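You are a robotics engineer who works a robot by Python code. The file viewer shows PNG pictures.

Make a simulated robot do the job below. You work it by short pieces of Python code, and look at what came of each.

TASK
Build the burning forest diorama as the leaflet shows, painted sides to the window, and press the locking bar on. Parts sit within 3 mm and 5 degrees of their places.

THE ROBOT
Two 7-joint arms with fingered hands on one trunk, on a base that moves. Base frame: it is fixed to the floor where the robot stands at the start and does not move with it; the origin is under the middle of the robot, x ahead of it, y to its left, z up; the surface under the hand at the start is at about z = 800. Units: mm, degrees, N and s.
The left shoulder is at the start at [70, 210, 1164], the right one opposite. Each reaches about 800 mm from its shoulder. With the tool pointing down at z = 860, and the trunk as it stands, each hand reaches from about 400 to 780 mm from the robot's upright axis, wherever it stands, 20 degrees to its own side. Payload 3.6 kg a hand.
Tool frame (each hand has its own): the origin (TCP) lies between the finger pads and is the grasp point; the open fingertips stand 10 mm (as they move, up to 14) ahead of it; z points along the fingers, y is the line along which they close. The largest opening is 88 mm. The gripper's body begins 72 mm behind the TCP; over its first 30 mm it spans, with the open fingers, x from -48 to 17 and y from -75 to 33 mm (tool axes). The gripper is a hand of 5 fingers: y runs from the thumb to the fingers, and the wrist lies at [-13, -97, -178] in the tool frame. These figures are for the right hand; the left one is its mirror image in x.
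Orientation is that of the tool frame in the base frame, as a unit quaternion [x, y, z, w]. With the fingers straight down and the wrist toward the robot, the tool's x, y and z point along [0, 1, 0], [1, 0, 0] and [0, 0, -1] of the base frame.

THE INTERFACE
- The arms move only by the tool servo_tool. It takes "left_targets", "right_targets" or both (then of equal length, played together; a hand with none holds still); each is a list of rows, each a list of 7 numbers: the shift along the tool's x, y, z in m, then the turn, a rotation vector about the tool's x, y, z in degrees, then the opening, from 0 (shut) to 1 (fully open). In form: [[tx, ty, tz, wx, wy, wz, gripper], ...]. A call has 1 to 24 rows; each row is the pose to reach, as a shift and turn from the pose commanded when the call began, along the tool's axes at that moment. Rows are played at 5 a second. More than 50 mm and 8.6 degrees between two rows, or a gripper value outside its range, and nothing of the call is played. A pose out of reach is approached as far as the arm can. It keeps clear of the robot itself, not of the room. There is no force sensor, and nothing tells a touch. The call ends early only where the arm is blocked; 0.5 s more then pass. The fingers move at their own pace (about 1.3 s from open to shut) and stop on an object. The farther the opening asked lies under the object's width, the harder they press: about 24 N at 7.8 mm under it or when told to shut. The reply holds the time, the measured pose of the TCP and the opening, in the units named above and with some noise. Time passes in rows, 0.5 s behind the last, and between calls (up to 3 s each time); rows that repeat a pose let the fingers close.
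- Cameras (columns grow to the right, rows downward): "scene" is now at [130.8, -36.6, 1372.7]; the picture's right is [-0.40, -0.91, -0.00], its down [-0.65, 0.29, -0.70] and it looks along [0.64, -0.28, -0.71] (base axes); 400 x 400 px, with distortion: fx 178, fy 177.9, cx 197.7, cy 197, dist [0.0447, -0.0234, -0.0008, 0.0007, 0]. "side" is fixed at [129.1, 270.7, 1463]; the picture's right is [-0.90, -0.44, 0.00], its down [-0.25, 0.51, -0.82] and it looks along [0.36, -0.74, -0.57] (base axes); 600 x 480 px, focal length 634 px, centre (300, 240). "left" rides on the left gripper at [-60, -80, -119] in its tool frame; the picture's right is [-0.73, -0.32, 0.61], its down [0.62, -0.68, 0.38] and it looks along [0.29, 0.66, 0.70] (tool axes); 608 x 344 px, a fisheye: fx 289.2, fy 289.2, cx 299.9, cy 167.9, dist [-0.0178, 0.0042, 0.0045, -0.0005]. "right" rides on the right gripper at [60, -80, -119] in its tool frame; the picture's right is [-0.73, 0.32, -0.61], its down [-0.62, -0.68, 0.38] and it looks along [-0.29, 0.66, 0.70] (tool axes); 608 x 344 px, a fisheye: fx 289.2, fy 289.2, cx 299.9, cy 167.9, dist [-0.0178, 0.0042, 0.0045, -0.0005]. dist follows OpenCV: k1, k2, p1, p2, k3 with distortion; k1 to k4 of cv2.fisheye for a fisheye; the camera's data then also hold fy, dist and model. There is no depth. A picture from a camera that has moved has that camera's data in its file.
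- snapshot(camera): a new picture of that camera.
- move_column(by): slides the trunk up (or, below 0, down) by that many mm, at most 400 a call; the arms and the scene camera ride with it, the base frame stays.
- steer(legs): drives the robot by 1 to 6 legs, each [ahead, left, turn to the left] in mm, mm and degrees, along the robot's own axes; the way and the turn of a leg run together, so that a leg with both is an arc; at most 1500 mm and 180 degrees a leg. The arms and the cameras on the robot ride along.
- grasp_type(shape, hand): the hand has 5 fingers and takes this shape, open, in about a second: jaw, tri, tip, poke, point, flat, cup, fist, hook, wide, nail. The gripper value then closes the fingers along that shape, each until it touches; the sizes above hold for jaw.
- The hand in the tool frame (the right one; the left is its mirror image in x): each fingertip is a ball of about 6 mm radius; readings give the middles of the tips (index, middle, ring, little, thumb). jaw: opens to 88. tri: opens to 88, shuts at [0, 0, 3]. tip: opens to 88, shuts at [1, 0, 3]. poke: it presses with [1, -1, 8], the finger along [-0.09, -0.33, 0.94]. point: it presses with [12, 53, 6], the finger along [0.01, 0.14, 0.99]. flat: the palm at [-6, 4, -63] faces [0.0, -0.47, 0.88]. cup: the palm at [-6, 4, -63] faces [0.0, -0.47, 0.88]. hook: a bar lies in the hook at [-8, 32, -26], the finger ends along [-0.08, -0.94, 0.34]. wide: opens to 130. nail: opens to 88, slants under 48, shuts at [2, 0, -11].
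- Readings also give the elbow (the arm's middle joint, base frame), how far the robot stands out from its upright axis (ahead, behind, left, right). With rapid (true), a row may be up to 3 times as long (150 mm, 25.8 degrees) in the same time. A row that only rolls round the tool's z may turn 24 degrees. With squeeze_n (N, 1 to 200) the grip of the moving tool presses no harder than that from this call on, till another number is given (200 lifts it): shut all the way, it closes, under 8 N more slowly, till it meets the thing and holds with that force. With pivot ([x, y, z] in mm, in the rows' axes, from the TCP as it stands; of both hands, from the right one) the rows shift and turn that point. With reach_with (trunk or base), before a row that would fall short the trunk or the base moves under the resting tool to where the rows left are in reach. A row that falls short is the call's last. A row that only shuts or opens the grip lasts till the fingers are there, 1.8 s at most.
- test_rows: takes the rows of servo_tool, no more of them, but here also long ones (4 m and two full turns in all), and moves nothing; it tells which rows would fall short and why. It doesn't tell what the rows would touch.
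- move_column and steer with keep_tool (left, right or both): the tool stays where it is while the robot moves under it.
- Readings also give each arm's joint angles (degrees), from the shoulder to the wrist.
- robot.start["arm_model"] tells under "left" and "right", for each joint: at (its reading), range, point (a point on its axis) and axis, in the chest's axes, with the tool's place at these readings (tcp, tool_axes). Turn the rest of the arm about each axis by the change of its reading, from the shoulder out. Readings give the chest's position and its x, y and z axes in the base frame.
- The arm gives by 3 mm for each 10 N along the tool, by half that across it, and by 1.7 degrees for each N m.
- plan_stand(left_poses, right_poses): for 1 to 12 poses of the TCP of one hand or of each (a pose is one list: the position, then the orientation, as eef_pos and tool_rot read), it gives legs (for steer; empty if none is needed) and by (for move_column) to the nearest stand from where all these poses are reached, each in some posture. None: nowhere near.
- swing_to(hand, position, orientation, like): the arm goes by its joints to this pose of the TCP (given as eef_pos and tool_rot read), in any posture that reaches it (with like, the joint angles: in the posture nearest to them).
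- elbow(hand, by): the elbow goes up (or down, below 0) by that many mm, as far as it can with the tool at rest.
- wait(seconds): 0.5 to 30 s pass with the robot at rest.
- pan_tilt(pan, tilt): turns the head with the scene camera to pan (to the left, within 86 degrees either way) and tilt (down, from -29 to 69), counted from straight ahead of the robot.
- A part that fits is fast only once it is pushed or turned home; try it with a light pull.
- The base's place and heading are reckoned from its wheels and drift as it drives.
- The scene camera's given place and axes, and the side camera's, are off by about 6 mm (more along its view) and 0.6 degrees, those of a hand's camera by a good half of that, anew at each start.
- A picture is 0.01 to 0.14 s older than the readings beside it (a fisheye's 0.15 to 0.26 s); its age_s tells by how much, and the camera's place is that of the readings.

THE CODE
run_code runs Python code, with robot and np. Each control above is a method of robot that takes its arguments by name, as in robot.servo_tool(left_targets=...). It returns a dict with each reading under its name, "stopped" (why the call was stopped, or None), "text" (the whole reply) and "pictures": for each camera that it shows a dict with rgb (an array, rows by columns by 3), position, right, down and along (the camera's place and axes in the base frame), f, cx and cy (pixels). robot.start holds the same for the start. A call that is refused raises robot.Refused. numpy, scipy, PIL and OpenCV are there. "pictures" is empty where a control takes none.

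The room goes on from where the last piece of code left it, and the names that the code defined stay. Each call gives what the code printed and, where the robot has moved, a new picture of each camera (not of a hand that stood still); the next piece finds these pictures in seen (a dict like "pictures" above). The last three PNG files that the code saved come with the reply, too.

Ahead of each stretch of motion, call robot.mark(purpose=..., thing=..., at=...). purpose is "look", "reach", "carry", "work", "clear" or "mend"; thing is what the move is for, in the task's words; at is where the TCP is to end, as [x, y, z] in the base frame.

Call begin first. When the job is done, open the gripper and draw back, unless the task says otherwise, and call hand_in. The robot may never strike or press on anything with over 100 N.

Request:
begin()

```text
The code runs in /workdir/runs/start0.
t: 0.0
left_eef_pos: [530.1, -44.0, 1093.3]
left_tool_rot: [0.707, 0.707, 0.0, -0.001]
left_opening: 87.8
left_shape: jaw
left_fingertips: [[-5.9, 49.3, 2.0], [7.9, 50.2, 3.9], [22.1, 50.8, 0.3], [36.7, 47.7, -16.3], [0.0, -50.0, 0.5]]
left_joint angles: [113.1, 13.1, -97.4, 94.9, 75.3, -80.9, 83.9]
left_elbow: [352.6, 249.1, 1282.3]
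right_eef_pos: [409.3, -424.4, 1127.6]
right_tool_rot: [0.707, 0.707, 0.0, -0.001]
right_opening: 87.7
right_shape: jaw
right_fingertips: [[5.6, 49.1, 1.8], [-9.4, 50.8, 2.7], [-23.0, 49.9, 0.1], [-35.6, 47.6, -16.6], [0.1, -49.7, 1.1]]
right_joint angles: [36.5, 112.8, -21.9, 118.0, 101.7, -60.4, 20.6]
right_elbow: [24.9, -495.0, 1269.4]
trunk travel left (down, up): [-700.0, 240.0]
robot x, y, heading: [-0.4, -1.0, 0.0]
stands out: [595.0, 267.0, 308.0, 570.0]
chest position: [2.4, -2.2, 1164.7]
chest axes: [[1.0, 0.0, -0.0022], [0.0, 1.0, 0.0016], [0.0022, -0.0016, 1.0]]
head pan, tilt: [-23.9, 45.5]
at 0 s; pictures: scene, right, left, side
```

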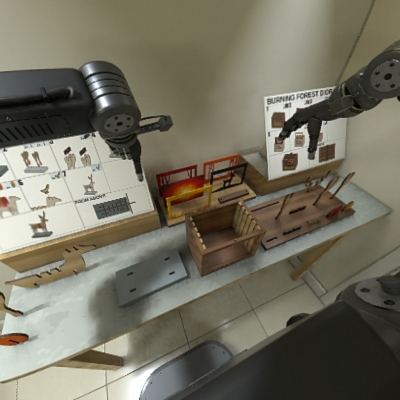

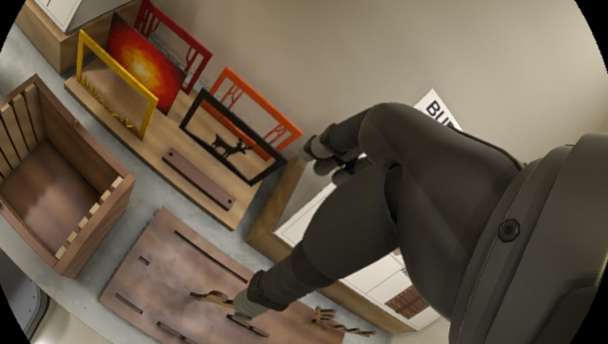

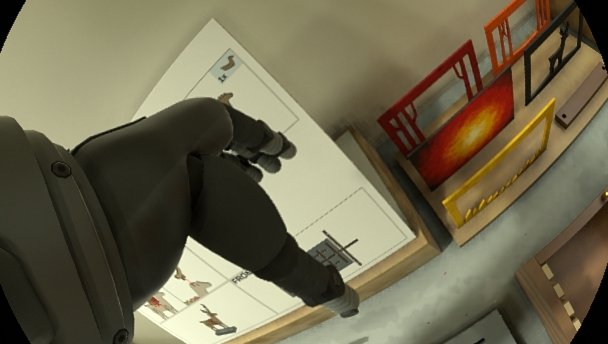

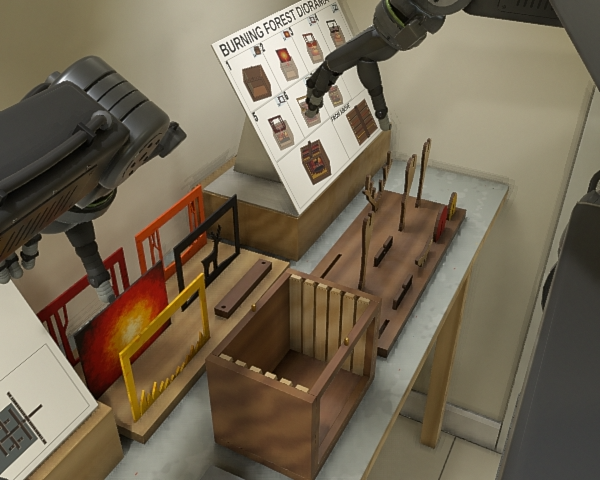

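```python
import cv2, numpy as np, os
from PIL import Image
print(os.getcwd())
S=robot.start
print(S.keys())
for k,v in S['pictures'].items():
    print(k,{a:(b if a!='rgb' else b.shape) for a,b in v.items()})
print(S['arm_model'])
def crop(img,box,scale,name):
    x0,y0,x1,y1=box
    im=Image.fromarray(img[y0:y1,x0:x1]).resize((int((x1-x0)*scale),int((y1-y0)*scale)),Image.BICUBIC)
    im.save(name)
crop(S['pictures']['side']['rgb'],(200,0,400,220),5,'a.png')
crop(S['pictures']['side']['rgb'],(20,170,400,480),3,'b.png')
crop(S['pictures']['scene']['rgb'],(130,70,400,310),4,'c.png')
```

```text
/workdir/runs/start0
dict_keys(['stopped', 'text', 't', 'left_eef_pos', 'left_tool_rot', 'left_opening', 'left_shape', 'left_fingertips', 'left_joint angles', 'left_elbow', 'right_eef_pos', 'right_tool_rot', 'right_opening', 'right_shape', 'right_fingertips', 'right_joint angles', 'right_elbow', 'trunk travel left (down, up)', 'robot x, y, heading', 'stands out', 'chest position', 'chest axes', 'head pan, tilt', 'pictures', 'arm_model'])
scene {'position': array([ 130.8,  -36.6, 1372.7]), 'right': array([-4.048e-01, -9.144e-01, -6.000e-04]), 'down': array([-0.6536,  0.2898, -0.6991]), 'along': array([ 0.6394, -0.2826, -0.715 ]), 'f': 178.0, 'cx': 197.7, 'cy': 197.0, 'fy': 177.9, 'dist': array([ 0.0447, -0.0234, -0.0008,  0.0007,  0.    ]), 'model': 'radial', 'age_s': 0.055, 'rgb': (400, 400, 3)}
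right {'position': array([ 329.4, -363.1, 1247.4]), 'right': array([ 0.3232, -0.7278,  0.605 ]), 'down': array([-0.6816, -0.6224, -0.3846]), 'along': array([ 0.6564, -0.288 , -0.6972]), 'f': 289.2, 'cx': 299.9, 'cy': 167.9, 'fy': 289.2, 'dist': array([-0.0178,  0.0042,  0.0045, -0.0005]), 'model': 'fisheye', 'age_s': 0.18, 'rgb': (344, 608, 3)}
left {'position': array([ 450.6, -103. , 1213.2]), 'right': array([-0.322 , -0.7259, -0.6077]), 'down': array([-0.683 ,  0.6227, -0.3819]), 'along': array([ 0.6556,  0.292 , -0.6964]), 'f': 289.2, 'cx': 299.9, 'cy': 167.9, 'fy': 289.2, 'dist': array([-0.0178,  0.0042,  0.0045, -0.0005]), 'model': 'fisheye', 'age_s': 0.229, 'rgb': (344, 608, 3)}
side {'position': array([ 129.1,  270.7, 1463. ]), 'right': array([-0.897, -0.442,  0.   ]), 'down': array([-0.2501,  0.5076, -0.8245]), 'along': array([ 0.3644, -0.7396, -0.5659]), 'f': 633.8, 'cx': 300.0, 'cy': 240.0, 'age_s': 0.066, 'rgb': (480, 600, 3)}
{'left': {'at': [113.07, 13.14, -97.42, 94.95, 75.33, -80.87, 83.93], 'range': [[-66.0, 170.0], [-23.0, 147.0], [-147.0, 147.0], [2.0, 144.0], [-164.0, 164.0], [-81.0, 81.0], [-172.0, 172.0]], 'point': [[67.5, 144.2, 0.1], [67.5, 212.1, 0.0], [149.8, 233.1, 35.2], [349.6, 254.0, 116.7], [392.9, 166.7, 122.0], [428.6, -27.7, 109.9], [461.8, -27.8, 66.1]], 'axis': [[0.0, -1.0, 0.0016], [-0.3938, 0.0015, 0.9192], [-0.8951, -0.228, -0.3832], [0.3636, 0.1242, -0.9232], [-0.1799, 0.9818, 0.0613], [-0.7921, -0.1077, -0.6008], [-0.6044, 0.0011, 0.7967]], 'slides': [False, False, False, False, False, False, False], 'tcp': [526.0, -40.6, -67.6], 'tool_axes': [[-0.0009, 1.0, -0.002], [1.0, 0.0009, 0.0032], [0.0032, -0.002, -1.0]]}, 'right': {'at': [36.52, 112.78, -21.88, 118.02, 101.68, -60.45, 20.56], 'range': [[-66.0, 170.0], [-23.0, 147.0], [-147.0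, 147.0], [2.0, 144.0], [-164.0, 164.0], [-81.0, 81.0], [-172.0, 172.0]], 'point': [[67.5, -140.5, 0.5], [67.5, -208.4, 0.6], [46.2, -293.2, 29.4], [24.2, -495.3, 104.5], [119.5, -492.5, 125.6], [307.0, -431.9, 145.2], [340.3, -432.0, 101.4]], 'axis': [[0.0, -1.0, 0.0016], [-0.8024, -0.0009, -0.5968], [-0.2311, -0.9215, 0.3122], [-0.2115, 0.3608, 0.9083], [0.9469, 0.3058, 0.099], [0.2799, -0.9359, 0.2141], [0.6046, -0.0014, -0.7965]], 'slides': [False, False, False, False, False, False, False], 'tcp': [404.5, -419.6, -32.3], 'tool_axes': [[-0.0001, 1.0, -0.0018], [1.0, 0.0001, 0.0035], [0.0035, -0.0018, -1.0]]}}
at 0 s; pictures: a.png, b.png, c.png
```

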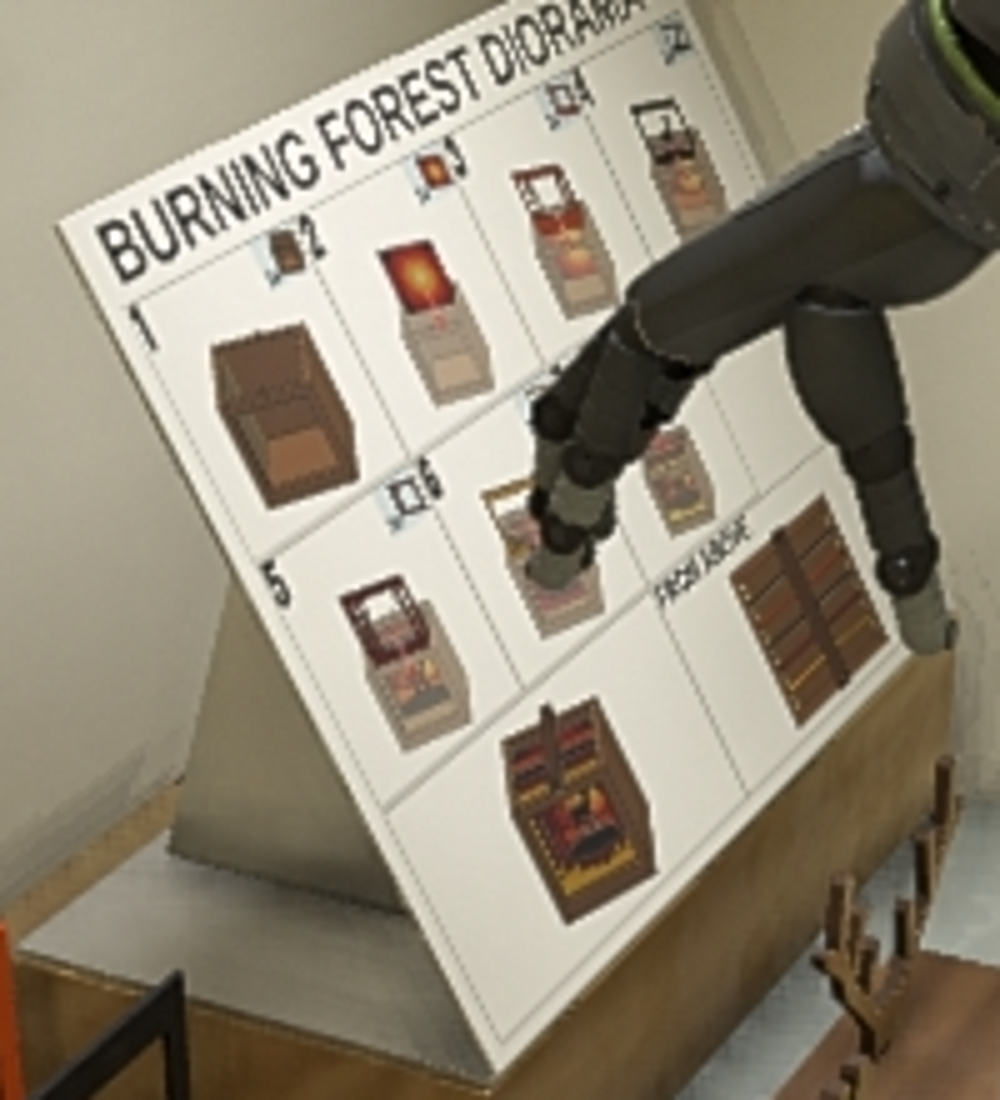

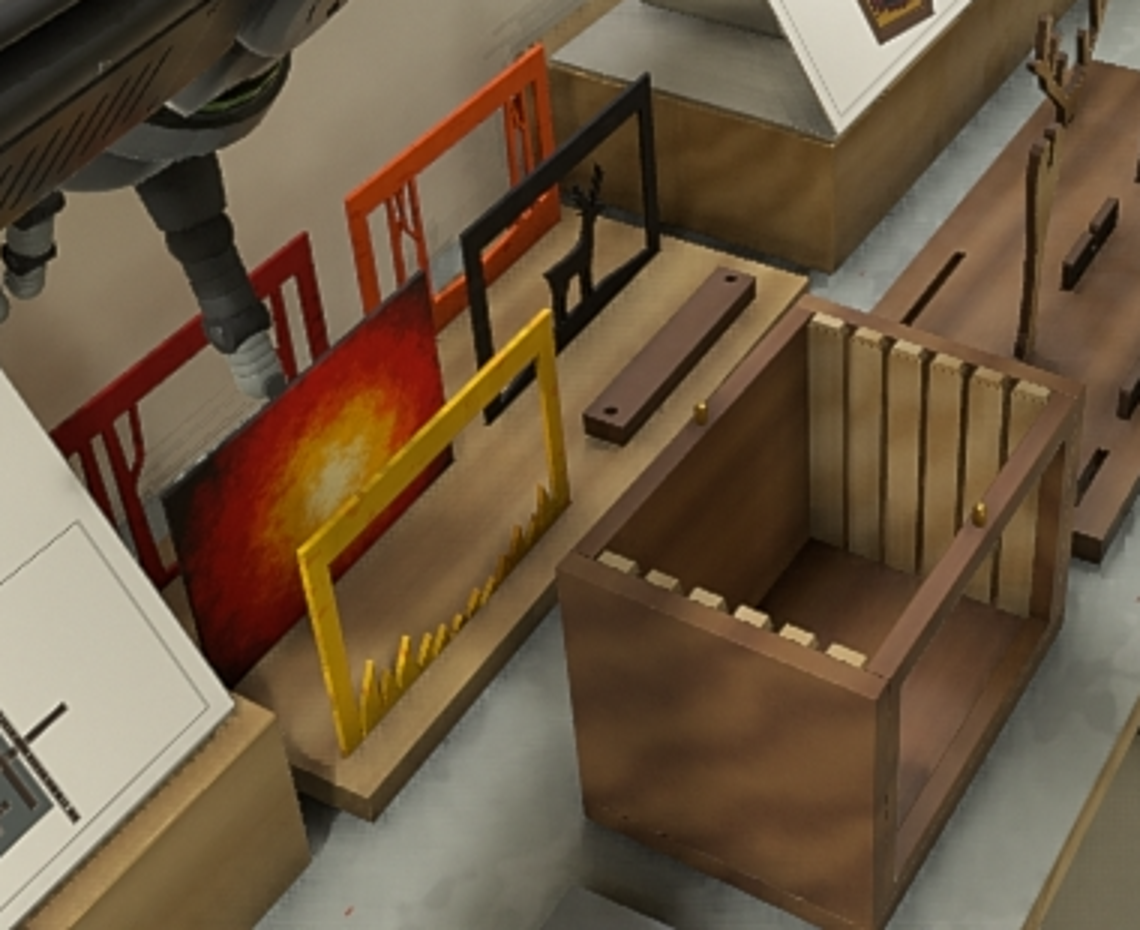

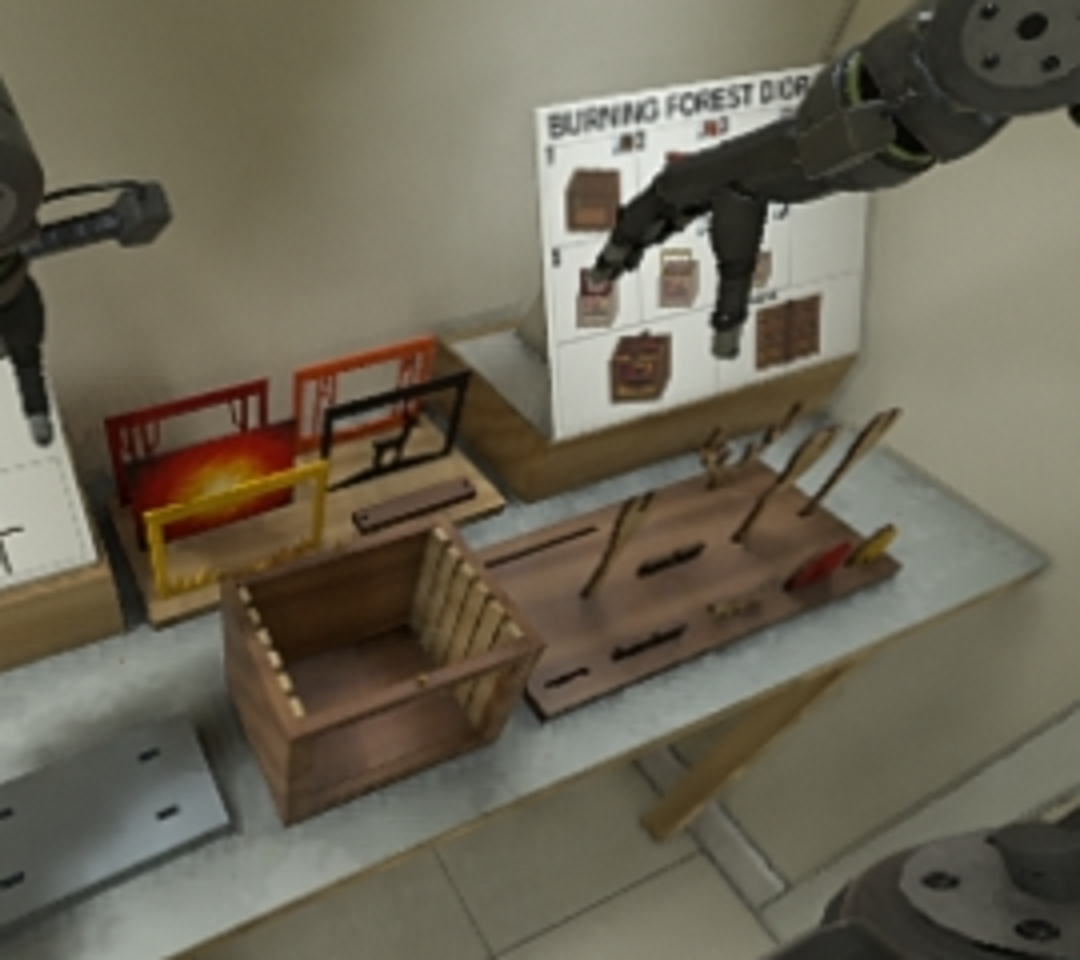

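```python
from scipy.spatial.transform import Rotation as Rot
from scipy.optimize import least_squares
def camR(c): 
    R=np.stack([c['right'],c['down'],c['along']],0).astype(float)
    U,_,Vt=np.linalg.svd(R); return U@Vt
def K(c): return np.array([[c['f'],0,c['cx']],[0,c.get('fy',c['f']),c['cy']],[0,0,1.]])
def proj(c,P):
    P=np.atleast_2d(np.array(P,float)); X=(P-np.array(c['position']))@camR(c).T
    m=c.get('model')
    if m=='fisheye':
        r=np.hypot(X[:,0],X[:,1]); th=np.arctan2(r,X[:,2]); k=c['dist']
        td=th*(1+k[0]*th**2+k[1]*th**4+k[2]*th**6+k[3]*th**8)
        s=td/np.maximum(r,1e-9); x=X[:,0]*s; y=X[:,1]*s
    else:
        x=X[:,0]/X[:,2]; y=X[:,1]/X[:,2]
        if m=='radial':
            k1,k2,p1,p2,k3=c['dist']; r2=x*x+y*y; g=1+k1*r2+k2*r2**2+k3*r2**3
            x,y=x*g+2*p1*x*y+p2*(r2+2*x*x), y*g+p1*(r2+2*y*y)+2*p2*x*y
    return np.stack([c['f']*x+c['cx'],c.get('fy',c['f'])*y+c['cy']],1)
def ray(c,uv):
    uv=np.atleast_2d(np.array(uv,float)); m=c.get('model')
    x=(uv[:,0]-c['cx'])/c['f']; y=(uv[:,1]-c['cy'])/c.get('fy',c['f'])
    if m=='fisheye':
        td=np.hypot(x,y); th=td.copy(); k=c['dist']
        for _ in range(20): th=td/(1+k[0]*th**2+k[1]*th**4+k[2]*th**6+k[3]*th**8)
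        s=np.sin(th)/np.maximum(td,1e-9); d=np.stack([x*s,y*s,np.cos(th)],1)
    else:
        if m=='radial':
            p=cv2.undistortPoints(uv.reshape(-1,1,2),K(c),np.array(c['dist'])).reshape(-1,2); x,y=p[:,0],p[:,1]
        d=np.stack([x,y,np.ones_like(x)],1); d/=np.linalg.norm(d,axis=1)[:,None]
    return d@camR(c)
def onz(c,uv,z):
    d=ray(c,uv); o=np.array(c['position']); t=(z-o[2])/d[:,2]; return o+d*t[:,None]
def tri(obs):
    A=np.zeros((3,3)); b=np.zeros(3)
    for c,uv in obs:
        d=ray(c,uv)[0]; M=np.eye(3)-np.outer(d,d); A+=M; b+=M@np.array(c['position'])
    P=np.linalg.solve(A,b)
    return P,[np.round(proj(c,P)[0]-np.array(uv),1) for c,uv in obs]
def snap(name,n=1):
    ims=[]
    for i in range(n):
        r=robot.snapshot(camera=name); c=dict(r['pictures'][name]); ims.append(c['rgb'].astype(np.float32))
    c['rgb']=np.clip(np.mean(ims,0)+.5,0,255).astype(np.uint8); return c
def view(c,box,scale,name,pts=None,lines=None,grid=10,gamma=1.0):
    x0,y0,x1,y1=box; img=c['rgb'] if isinstance(c,dict) else c
    if gamma!=1: img=(255*(img/255.)**gamma).astype(np.uint8)
    im=cv2.resize(img[y0:y1,x0:x1],None,fx=scale,fy=scale,interpolation=cv2.INTER_CUBIC)
    T=lambda p:(int(round(((p[0]-x0+.5)*scale-.5)*16)),int(round(((p[1]-y0+.5)*scale-.5)*16)))
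    if grid:
        for x in range((x0//grid+1)*grid,x1,grid):
            X=int((x-x0+.5)*scale); cv2.line(im,(X,0),(X,6),(0,255,255),1)
            if x%(2*grid)==0: cv2.putText(im,str(x),(X-12,18),0,.4,(0,255,255),1)
        for y in range((y0//grid+1)*grid,y1,grid):
            Y=int((y-y0+.5)*scale); cv2.line(im,(0,Y),(6,Y),(0,255,255),1)
            if y%(2*grid)==0: cv2.putText(im,str(y),(8,Y+4),0,.4,(0,255,255),1)
    if pts is not None:
        for p in pts: cv2.circle(im,T(p),40,(0,255,0),1,cv2.LINE_AA,4)
    if lines is not None:
        for L in lines:
            for a,b in zip(L[:-1],L[1:]):
                if np.all(np.abs(a)<5000) and np.all(np.abs(b)<5000): cv2.line(im,T(a),T(b),(0,255,255),1,cv2.LINE_AA,4)
    Image.fromarray(im).save(name)
C0={k:snap(k,6) for k in ['side','scene','left','right']}
print(robot.snapshot(camera='side')['text'])
view(C0['side'],(190,250,400,480),5,'a.png')
view(C0['side'],(20,170,290,450),4,'b.png')
view(C0['right'],(0,0,320,300),4,'c.png')
```

```text
taken
at 0 s; pictures: a.png, b.png, c.png
```

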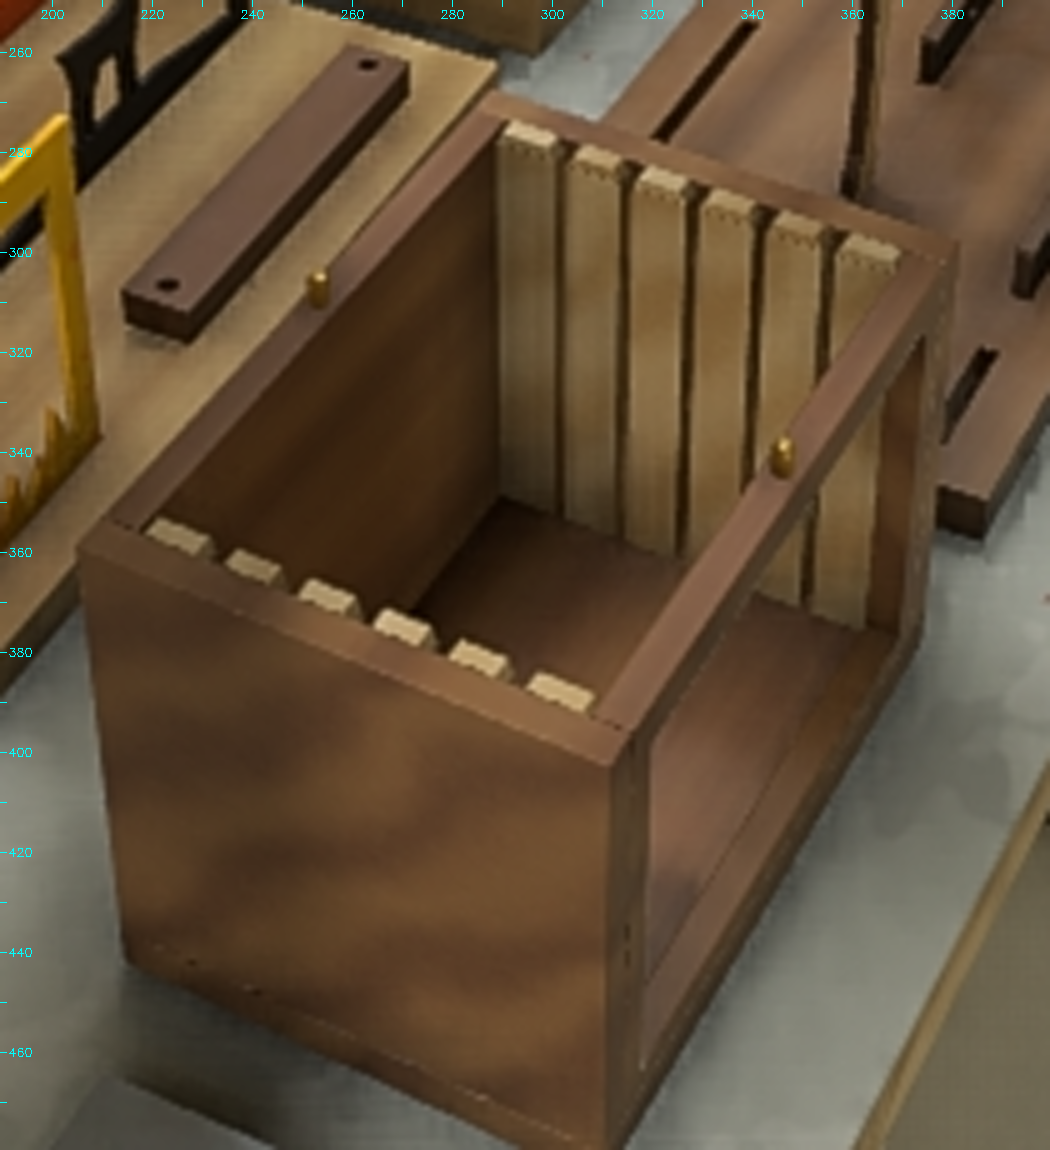

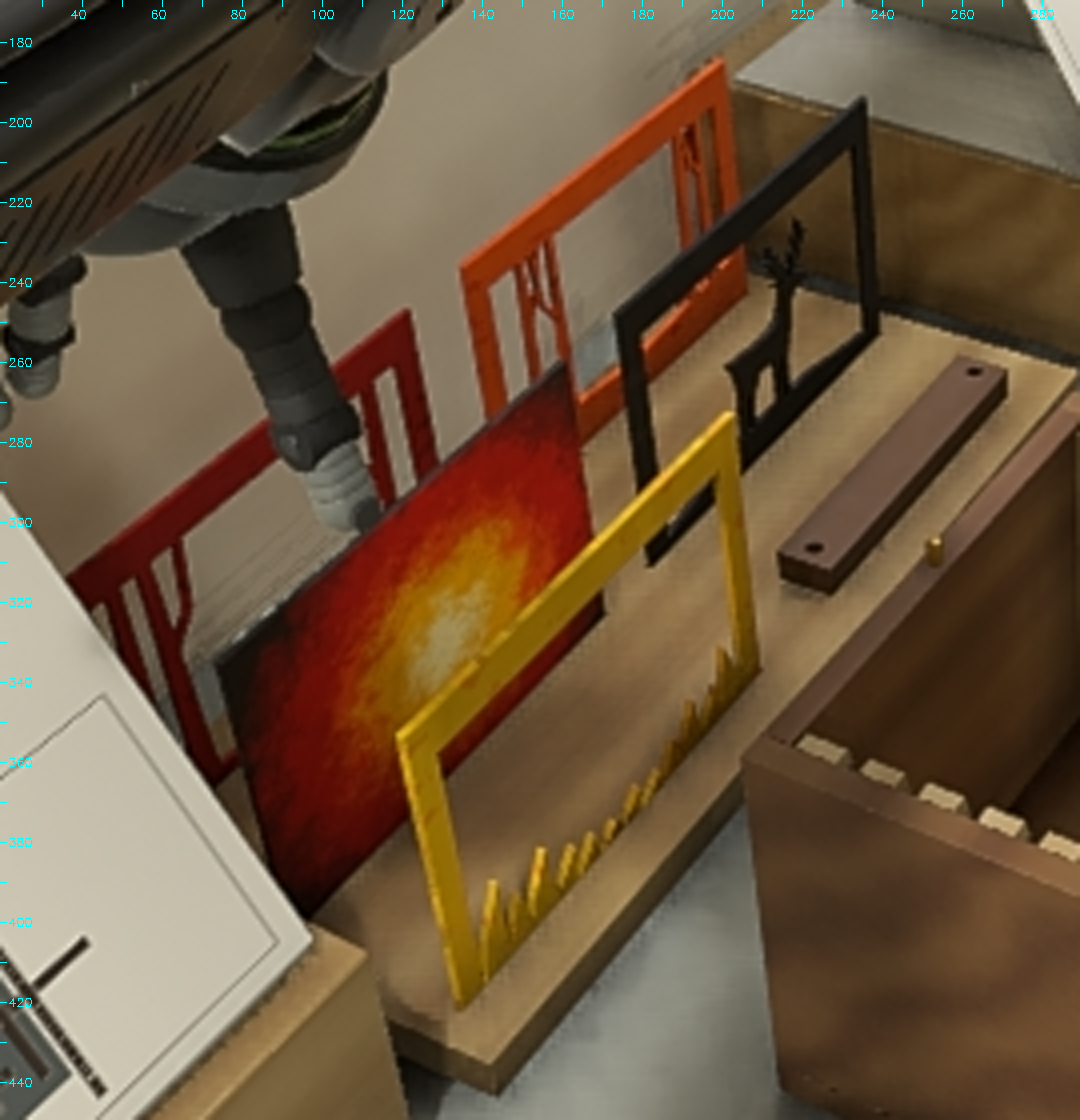

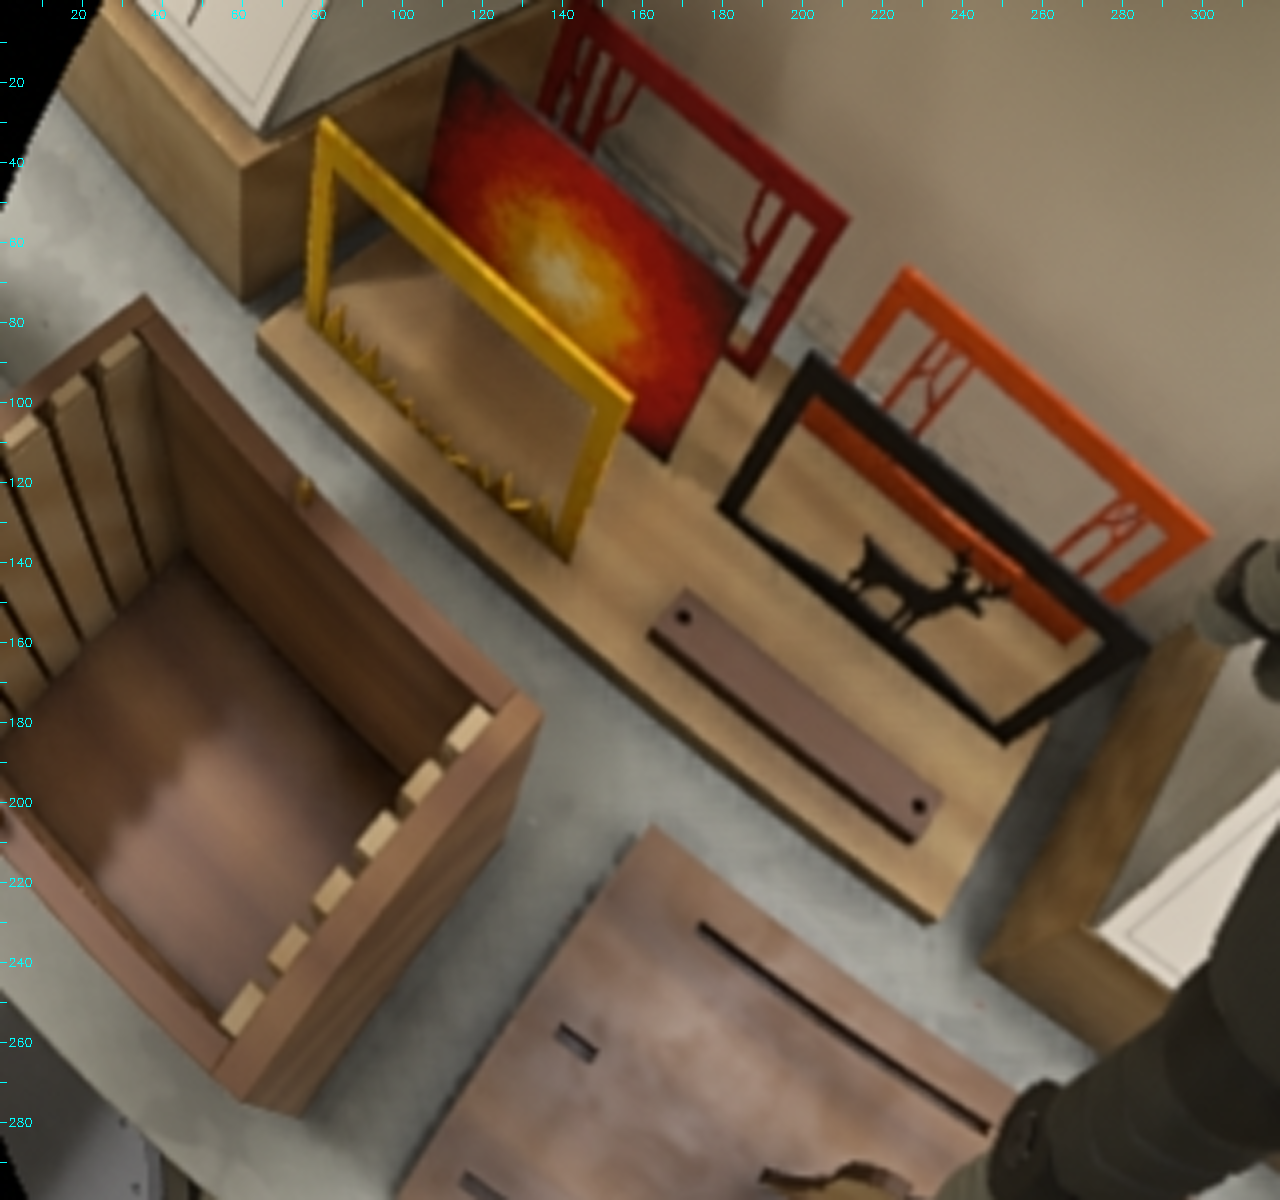

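```python
view(C0['left'],(360,0,608,344),4,'a.png')
view(C0['scene'],(145,145,280,285),8,'b.png')
view(C0['scene'],(255,80,360,190),9,'c.png')
```

```text
at 0 s; pictures: a.png, b.png, c.png
```

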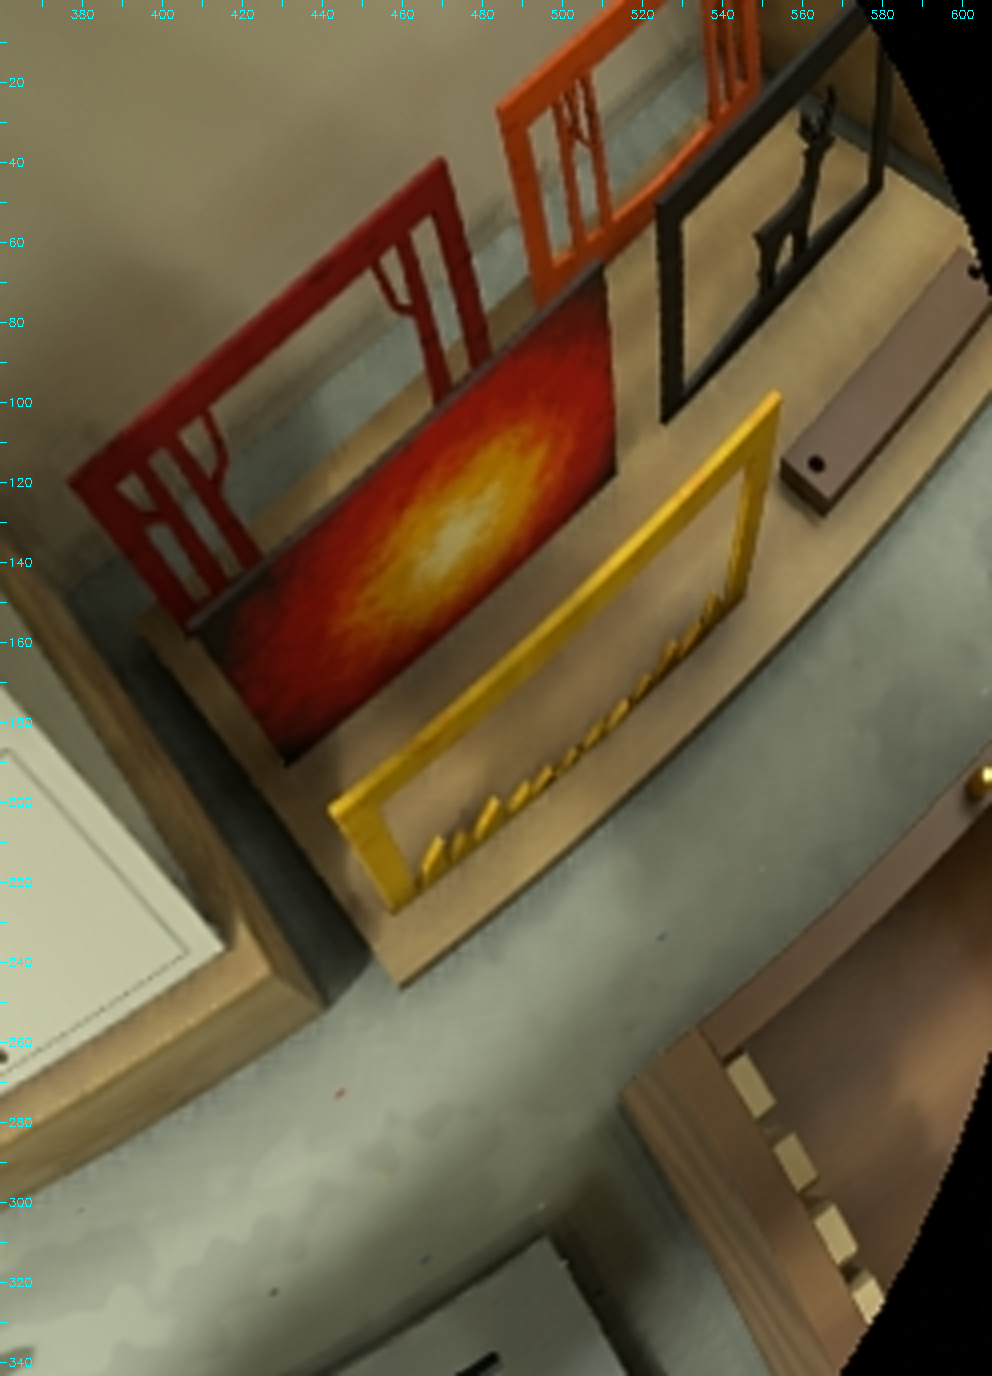

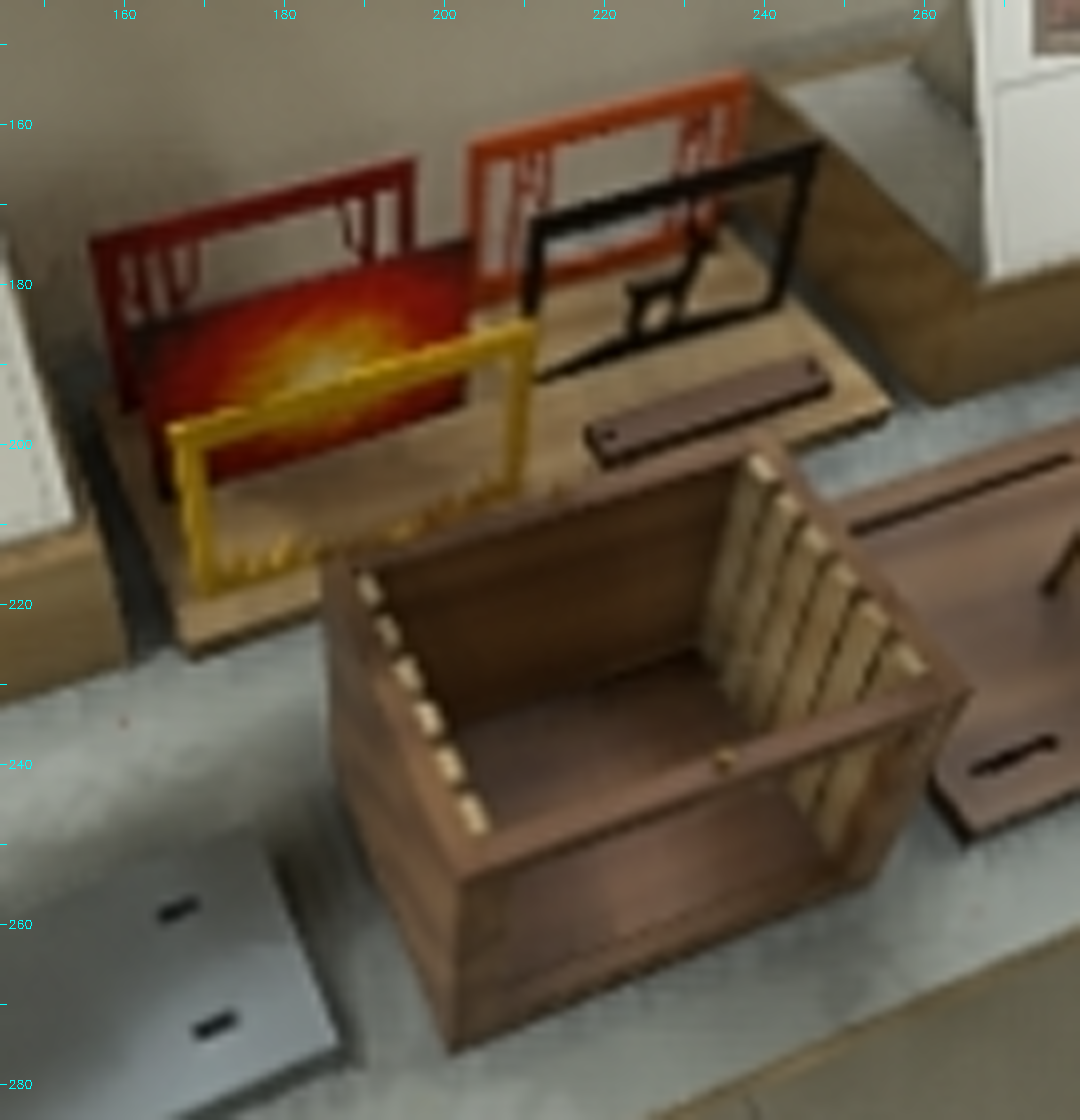

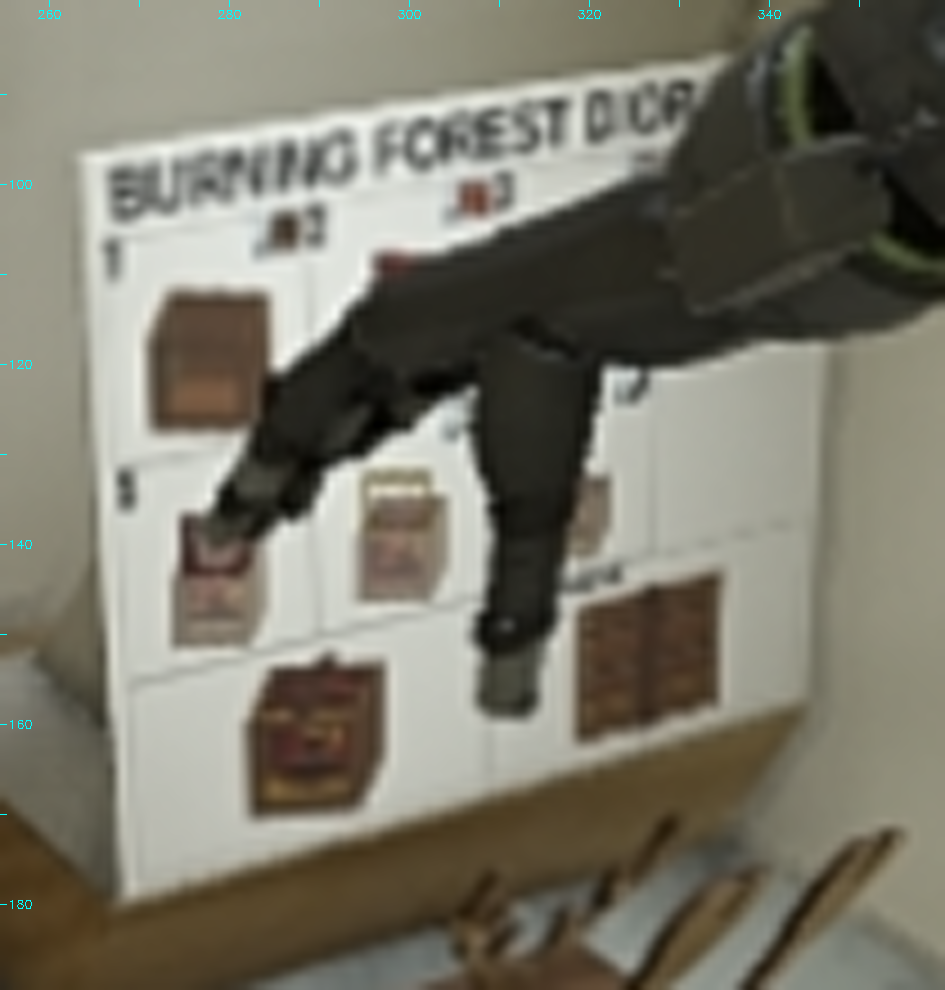

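```python
def px(o,s,X,Y): return (o[0]+X/s-.5,o[1]+Y/s-.5)
obs={}
def add(cam,o,s,d):
    for k,(X,Y) in d.items(): obs.setdefault(k,[]).append((cam,px(o,s,X,Y)))
add('side',(190,250),5,dict(bBR=(490,92),bBL=(77,547),bFL=(612,767),bFR=(958,243),bBL0=(125,960),bFR0=(920,640),pegB=(318,275),pegF=(783,443)))
add('right',(0,0),4,dict(bBL=(143,293),bBR=(543,712),bFR=(243,1100),pegB=(305,482),
  yTL=(323,115),yTR=(634,398),yBL=(308,325),yBR=(568,563),sTL=(458,47),sTR=(750,295),sBR=(667,463),rTR=(851,217),oTL=(907,265),oTR=(1214,534),kTL=(811,349),kTR=(1152,648),kBL=(717,508),kBR=(1005,746),h1=(684,617),h2=(919,805)))
add('scene',(145,145),8,dict(bBL=(322,563),bBR=(768,428),bFR=(970,688),bFL=(460,880),bFR0=(868,880),pegF=(727,757),yTL=(168,428),yTR=(535,320),rTL=(90,240),rTR=(416,157),oTL=(467,143),oTR=(750,72),kTL=(528,215),kTR=(823,143),h1=(607,434),h2=(808,369)))
add('side',(20,170),4,dict(yTL=(397,735),yTR=(733,412),yBL=(460,1008),yBR=(762,668),sTL=(213,663),sTR=(565,362),sBR=(606,613),rTR=(408,310),oTL=(460,266),oTR=(722,58),kTL=(614,313),kTR=(864,97),kBL=(650,567),kBR=(880,332),h1=(815,548),h2=(975,372)))
add('left',(360,0),4,dict(yTL=(328,808),yTR=(778,391),yBL=(393,914),yBR=(745,597),sTL=(188,630),sTR=(602,262),sBR=(617,473),rTL=(67,482),rTR=(442,156),oTL=(496,108),kTL=(655,203),kBL=(665,425),kBR=(883,187),h1=(817,464),h2=(975,272),bBL0=(619,1095)))
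def adj(c,d):
    # d: shift (cam axes, mm), rot (cam axes, deg)
    c=dict(c); R=camR(c); c['position']=np.array(c['position'])+np.array(d[:3])@R
    R2=Rot.from_rotvec(np.radians(d[3:6])).as_matrix().T@R
    c['right'],c['down'],c['along']=R2; return c
names=list(obs); cams=['side','scene','left','right']
P0=np.array([tri([(C0[c],uv) for c,uv in obs[n]])[0] for n in names])
sig={'side':[4,4,6,.4,.4,.4],'scene':[4,4,6,.4,.4,.4],'left':[2,2,3,.25,.25,.25],'right':[2,2,3,.25,.25,.25]}
def res(x):
    cs={c:adj(C0[c],x[6*i:6*i+6]) for i,c in enumerate(cams)}; P=x[24:].reshape(-1,3); r=[]
    for n,p in zip(names,P):
        for c,uv in obs[n]: r+=list((proj(cs[c],p)[0]-uv)/.5)
    for i,c in enumerate(cams): r+=list(x[6*i:6*i+6]/sig[c])
    return np.array(r)
sol=least_squares(res,np.r_[np.zeros(24),P0.ravel()],loss='soft_l1')
print(np.round(sol.x[:24].reshape(4,6),2)); print(np.sqrt(np.mean(sol.fun**2)))
PT=dict(zip(names,sol.x[24:].reshape(-1,3)))
for n,p0 in zip(names,P0): print(n,np.round(PT[n],1),np.round(p0,1),len(obs[n]))
D0={c:sol.x[6*i:6*i+6] for i,c in enumerate(cams)}
```

```text
[[-0.23  1.6   6.52 -0.27 -0.32  0.05]
 [-1.66  2.25  7.15 -0.15  0.05 -0.28]
 [-1.03  1.42 -0.78  0.1  -0.12  0.12]
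 [ 3.98  0.28  0.1  -0.17 -0.   -0.01]]
0.5176342656539107
bBR [ 445.3 -323.8  949.5] [ 439.5 -322.3  960.1] 3
bBL [ 450.8 -134.6  950.4] [ 448.  -136.   956.4] 3
bFL [ 317.4 -129.9  951.4] [ 313.5 -129.   960.2] 2
bFR [ 313.3 -320.5  948.9] [ 310.4 -319.6  956.7] 3
bBL0 [ 451.8 -134.4  807.3] [ 450.9 -137.6  809.1] 2
bFR0 [ 311.8 -313.9  814.6] [ 305.7 -308.6  829.8] 2
pegB [ 443.6 -229.6  959. ] [ 439.2 -230.3  966.2] 2
pegF [ 320.4 -226.2  958.3] [ 314.7 -223.6  968.4] 2
yTL [ 549.6 -105.6  941.9] [ 546.4 -106.4  948.1] 4
yTR [ 549.5 -274.7  940.8] [ 544.9 -273.3  948.7] 4
yBL [ 548.9 -105.3  823.5] [ 545.5 -107.1  829.2] 3
yBR [ 547.6 -273.3  825.8] [ 543.2 -272.2  834.6] 3
sTL [ 616.9 -105.3  940.8] [ 612.3 -106.7  946.4] 3
sTR [ 615.9 -273.2  940.9] [ 610.1 -271.5  948.4] 3
sBR [ 615.9 -273.4  825.3] [ 609.9 -271.9  835. ] 3
rTR [ 684.1 -273.5  941.5] [ 676.5 -271.7  950.4] 4
oTL [ 685.6 -304.   940.3] [ 677.9 -301.4  949.4] 4
oTR [ 685.2 -472.6  940.5] [ 670.4 -464.   955.2] 3
kTL [ 617.5 -304.   940.4] [ 611.3 -301.8  949.6] 4
kTR [ 616.5 -472.8  938.5] [ 602.6 -463.6  954.1] 3
kBL [ 617.2 -303.7  823.2] [ 610.9 -301.5  833.3] 3
kBR [ 616.3 -471.1  824.6] [ 609.  -464.6  836.5] 3
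h1 [ 557.6 -326.5  837.8] [ 552.6 -324.1  847.8] 4
h2 [ 558.  -449.2  837.4] [ 552.2 -444.2  848.2] 4
rTL [ 685.  -106.   940.7] [ 669.7 -106.3  958.8] 2
at 0 s; pictures: none, as the robot has not moved
```

```python
def leaflet(c,name):
    src=np.float32([px((200,0),5,58,222),px((200,0),5,497,1078),px((200,0),5,950,635),px((200,0),5,660,-62)])
    dst=np.float32([[0,0],[0,1100],[1300,1100],[1300,0]])
    H=cv2.getPerspectiveTransform(src,dst)
    Image.fromarray(cv2.warpPerspective(c['rgb'],H,(1350,1120),flags=cv2.INTER_LANCZOS4)).save(name)
leaflet(snap('side',10),'a.png')
qd=[0.7071,0.7071,0,0]
poses=[[616,-189,935],[616,-189,1085],[685,-388,935],[685,-388,1085],[422,-228,1085],[422,-228,940],[340,-226,1085],[340,-226,940],[558,-388,835]]
print(robot.plan_stand(right_poses=[p+qd for p in poses]))
import inspect
print([m for m in dir(robot) if not m.startswith('_')])
```

```text
{'stopped': None, 'text': 'legs: [[0.0, -375.0, 0.0], [0.0, 0.0, 30.0]]\nby: 0.0', 'legs': [[0.0, -375.0, 0.0], [0.0, 0.0, 30.0]], 'by': 0.0, 'pictures': {}}
['Refused', 'start']
at 0 s; pictures: scene, side, a.png
```

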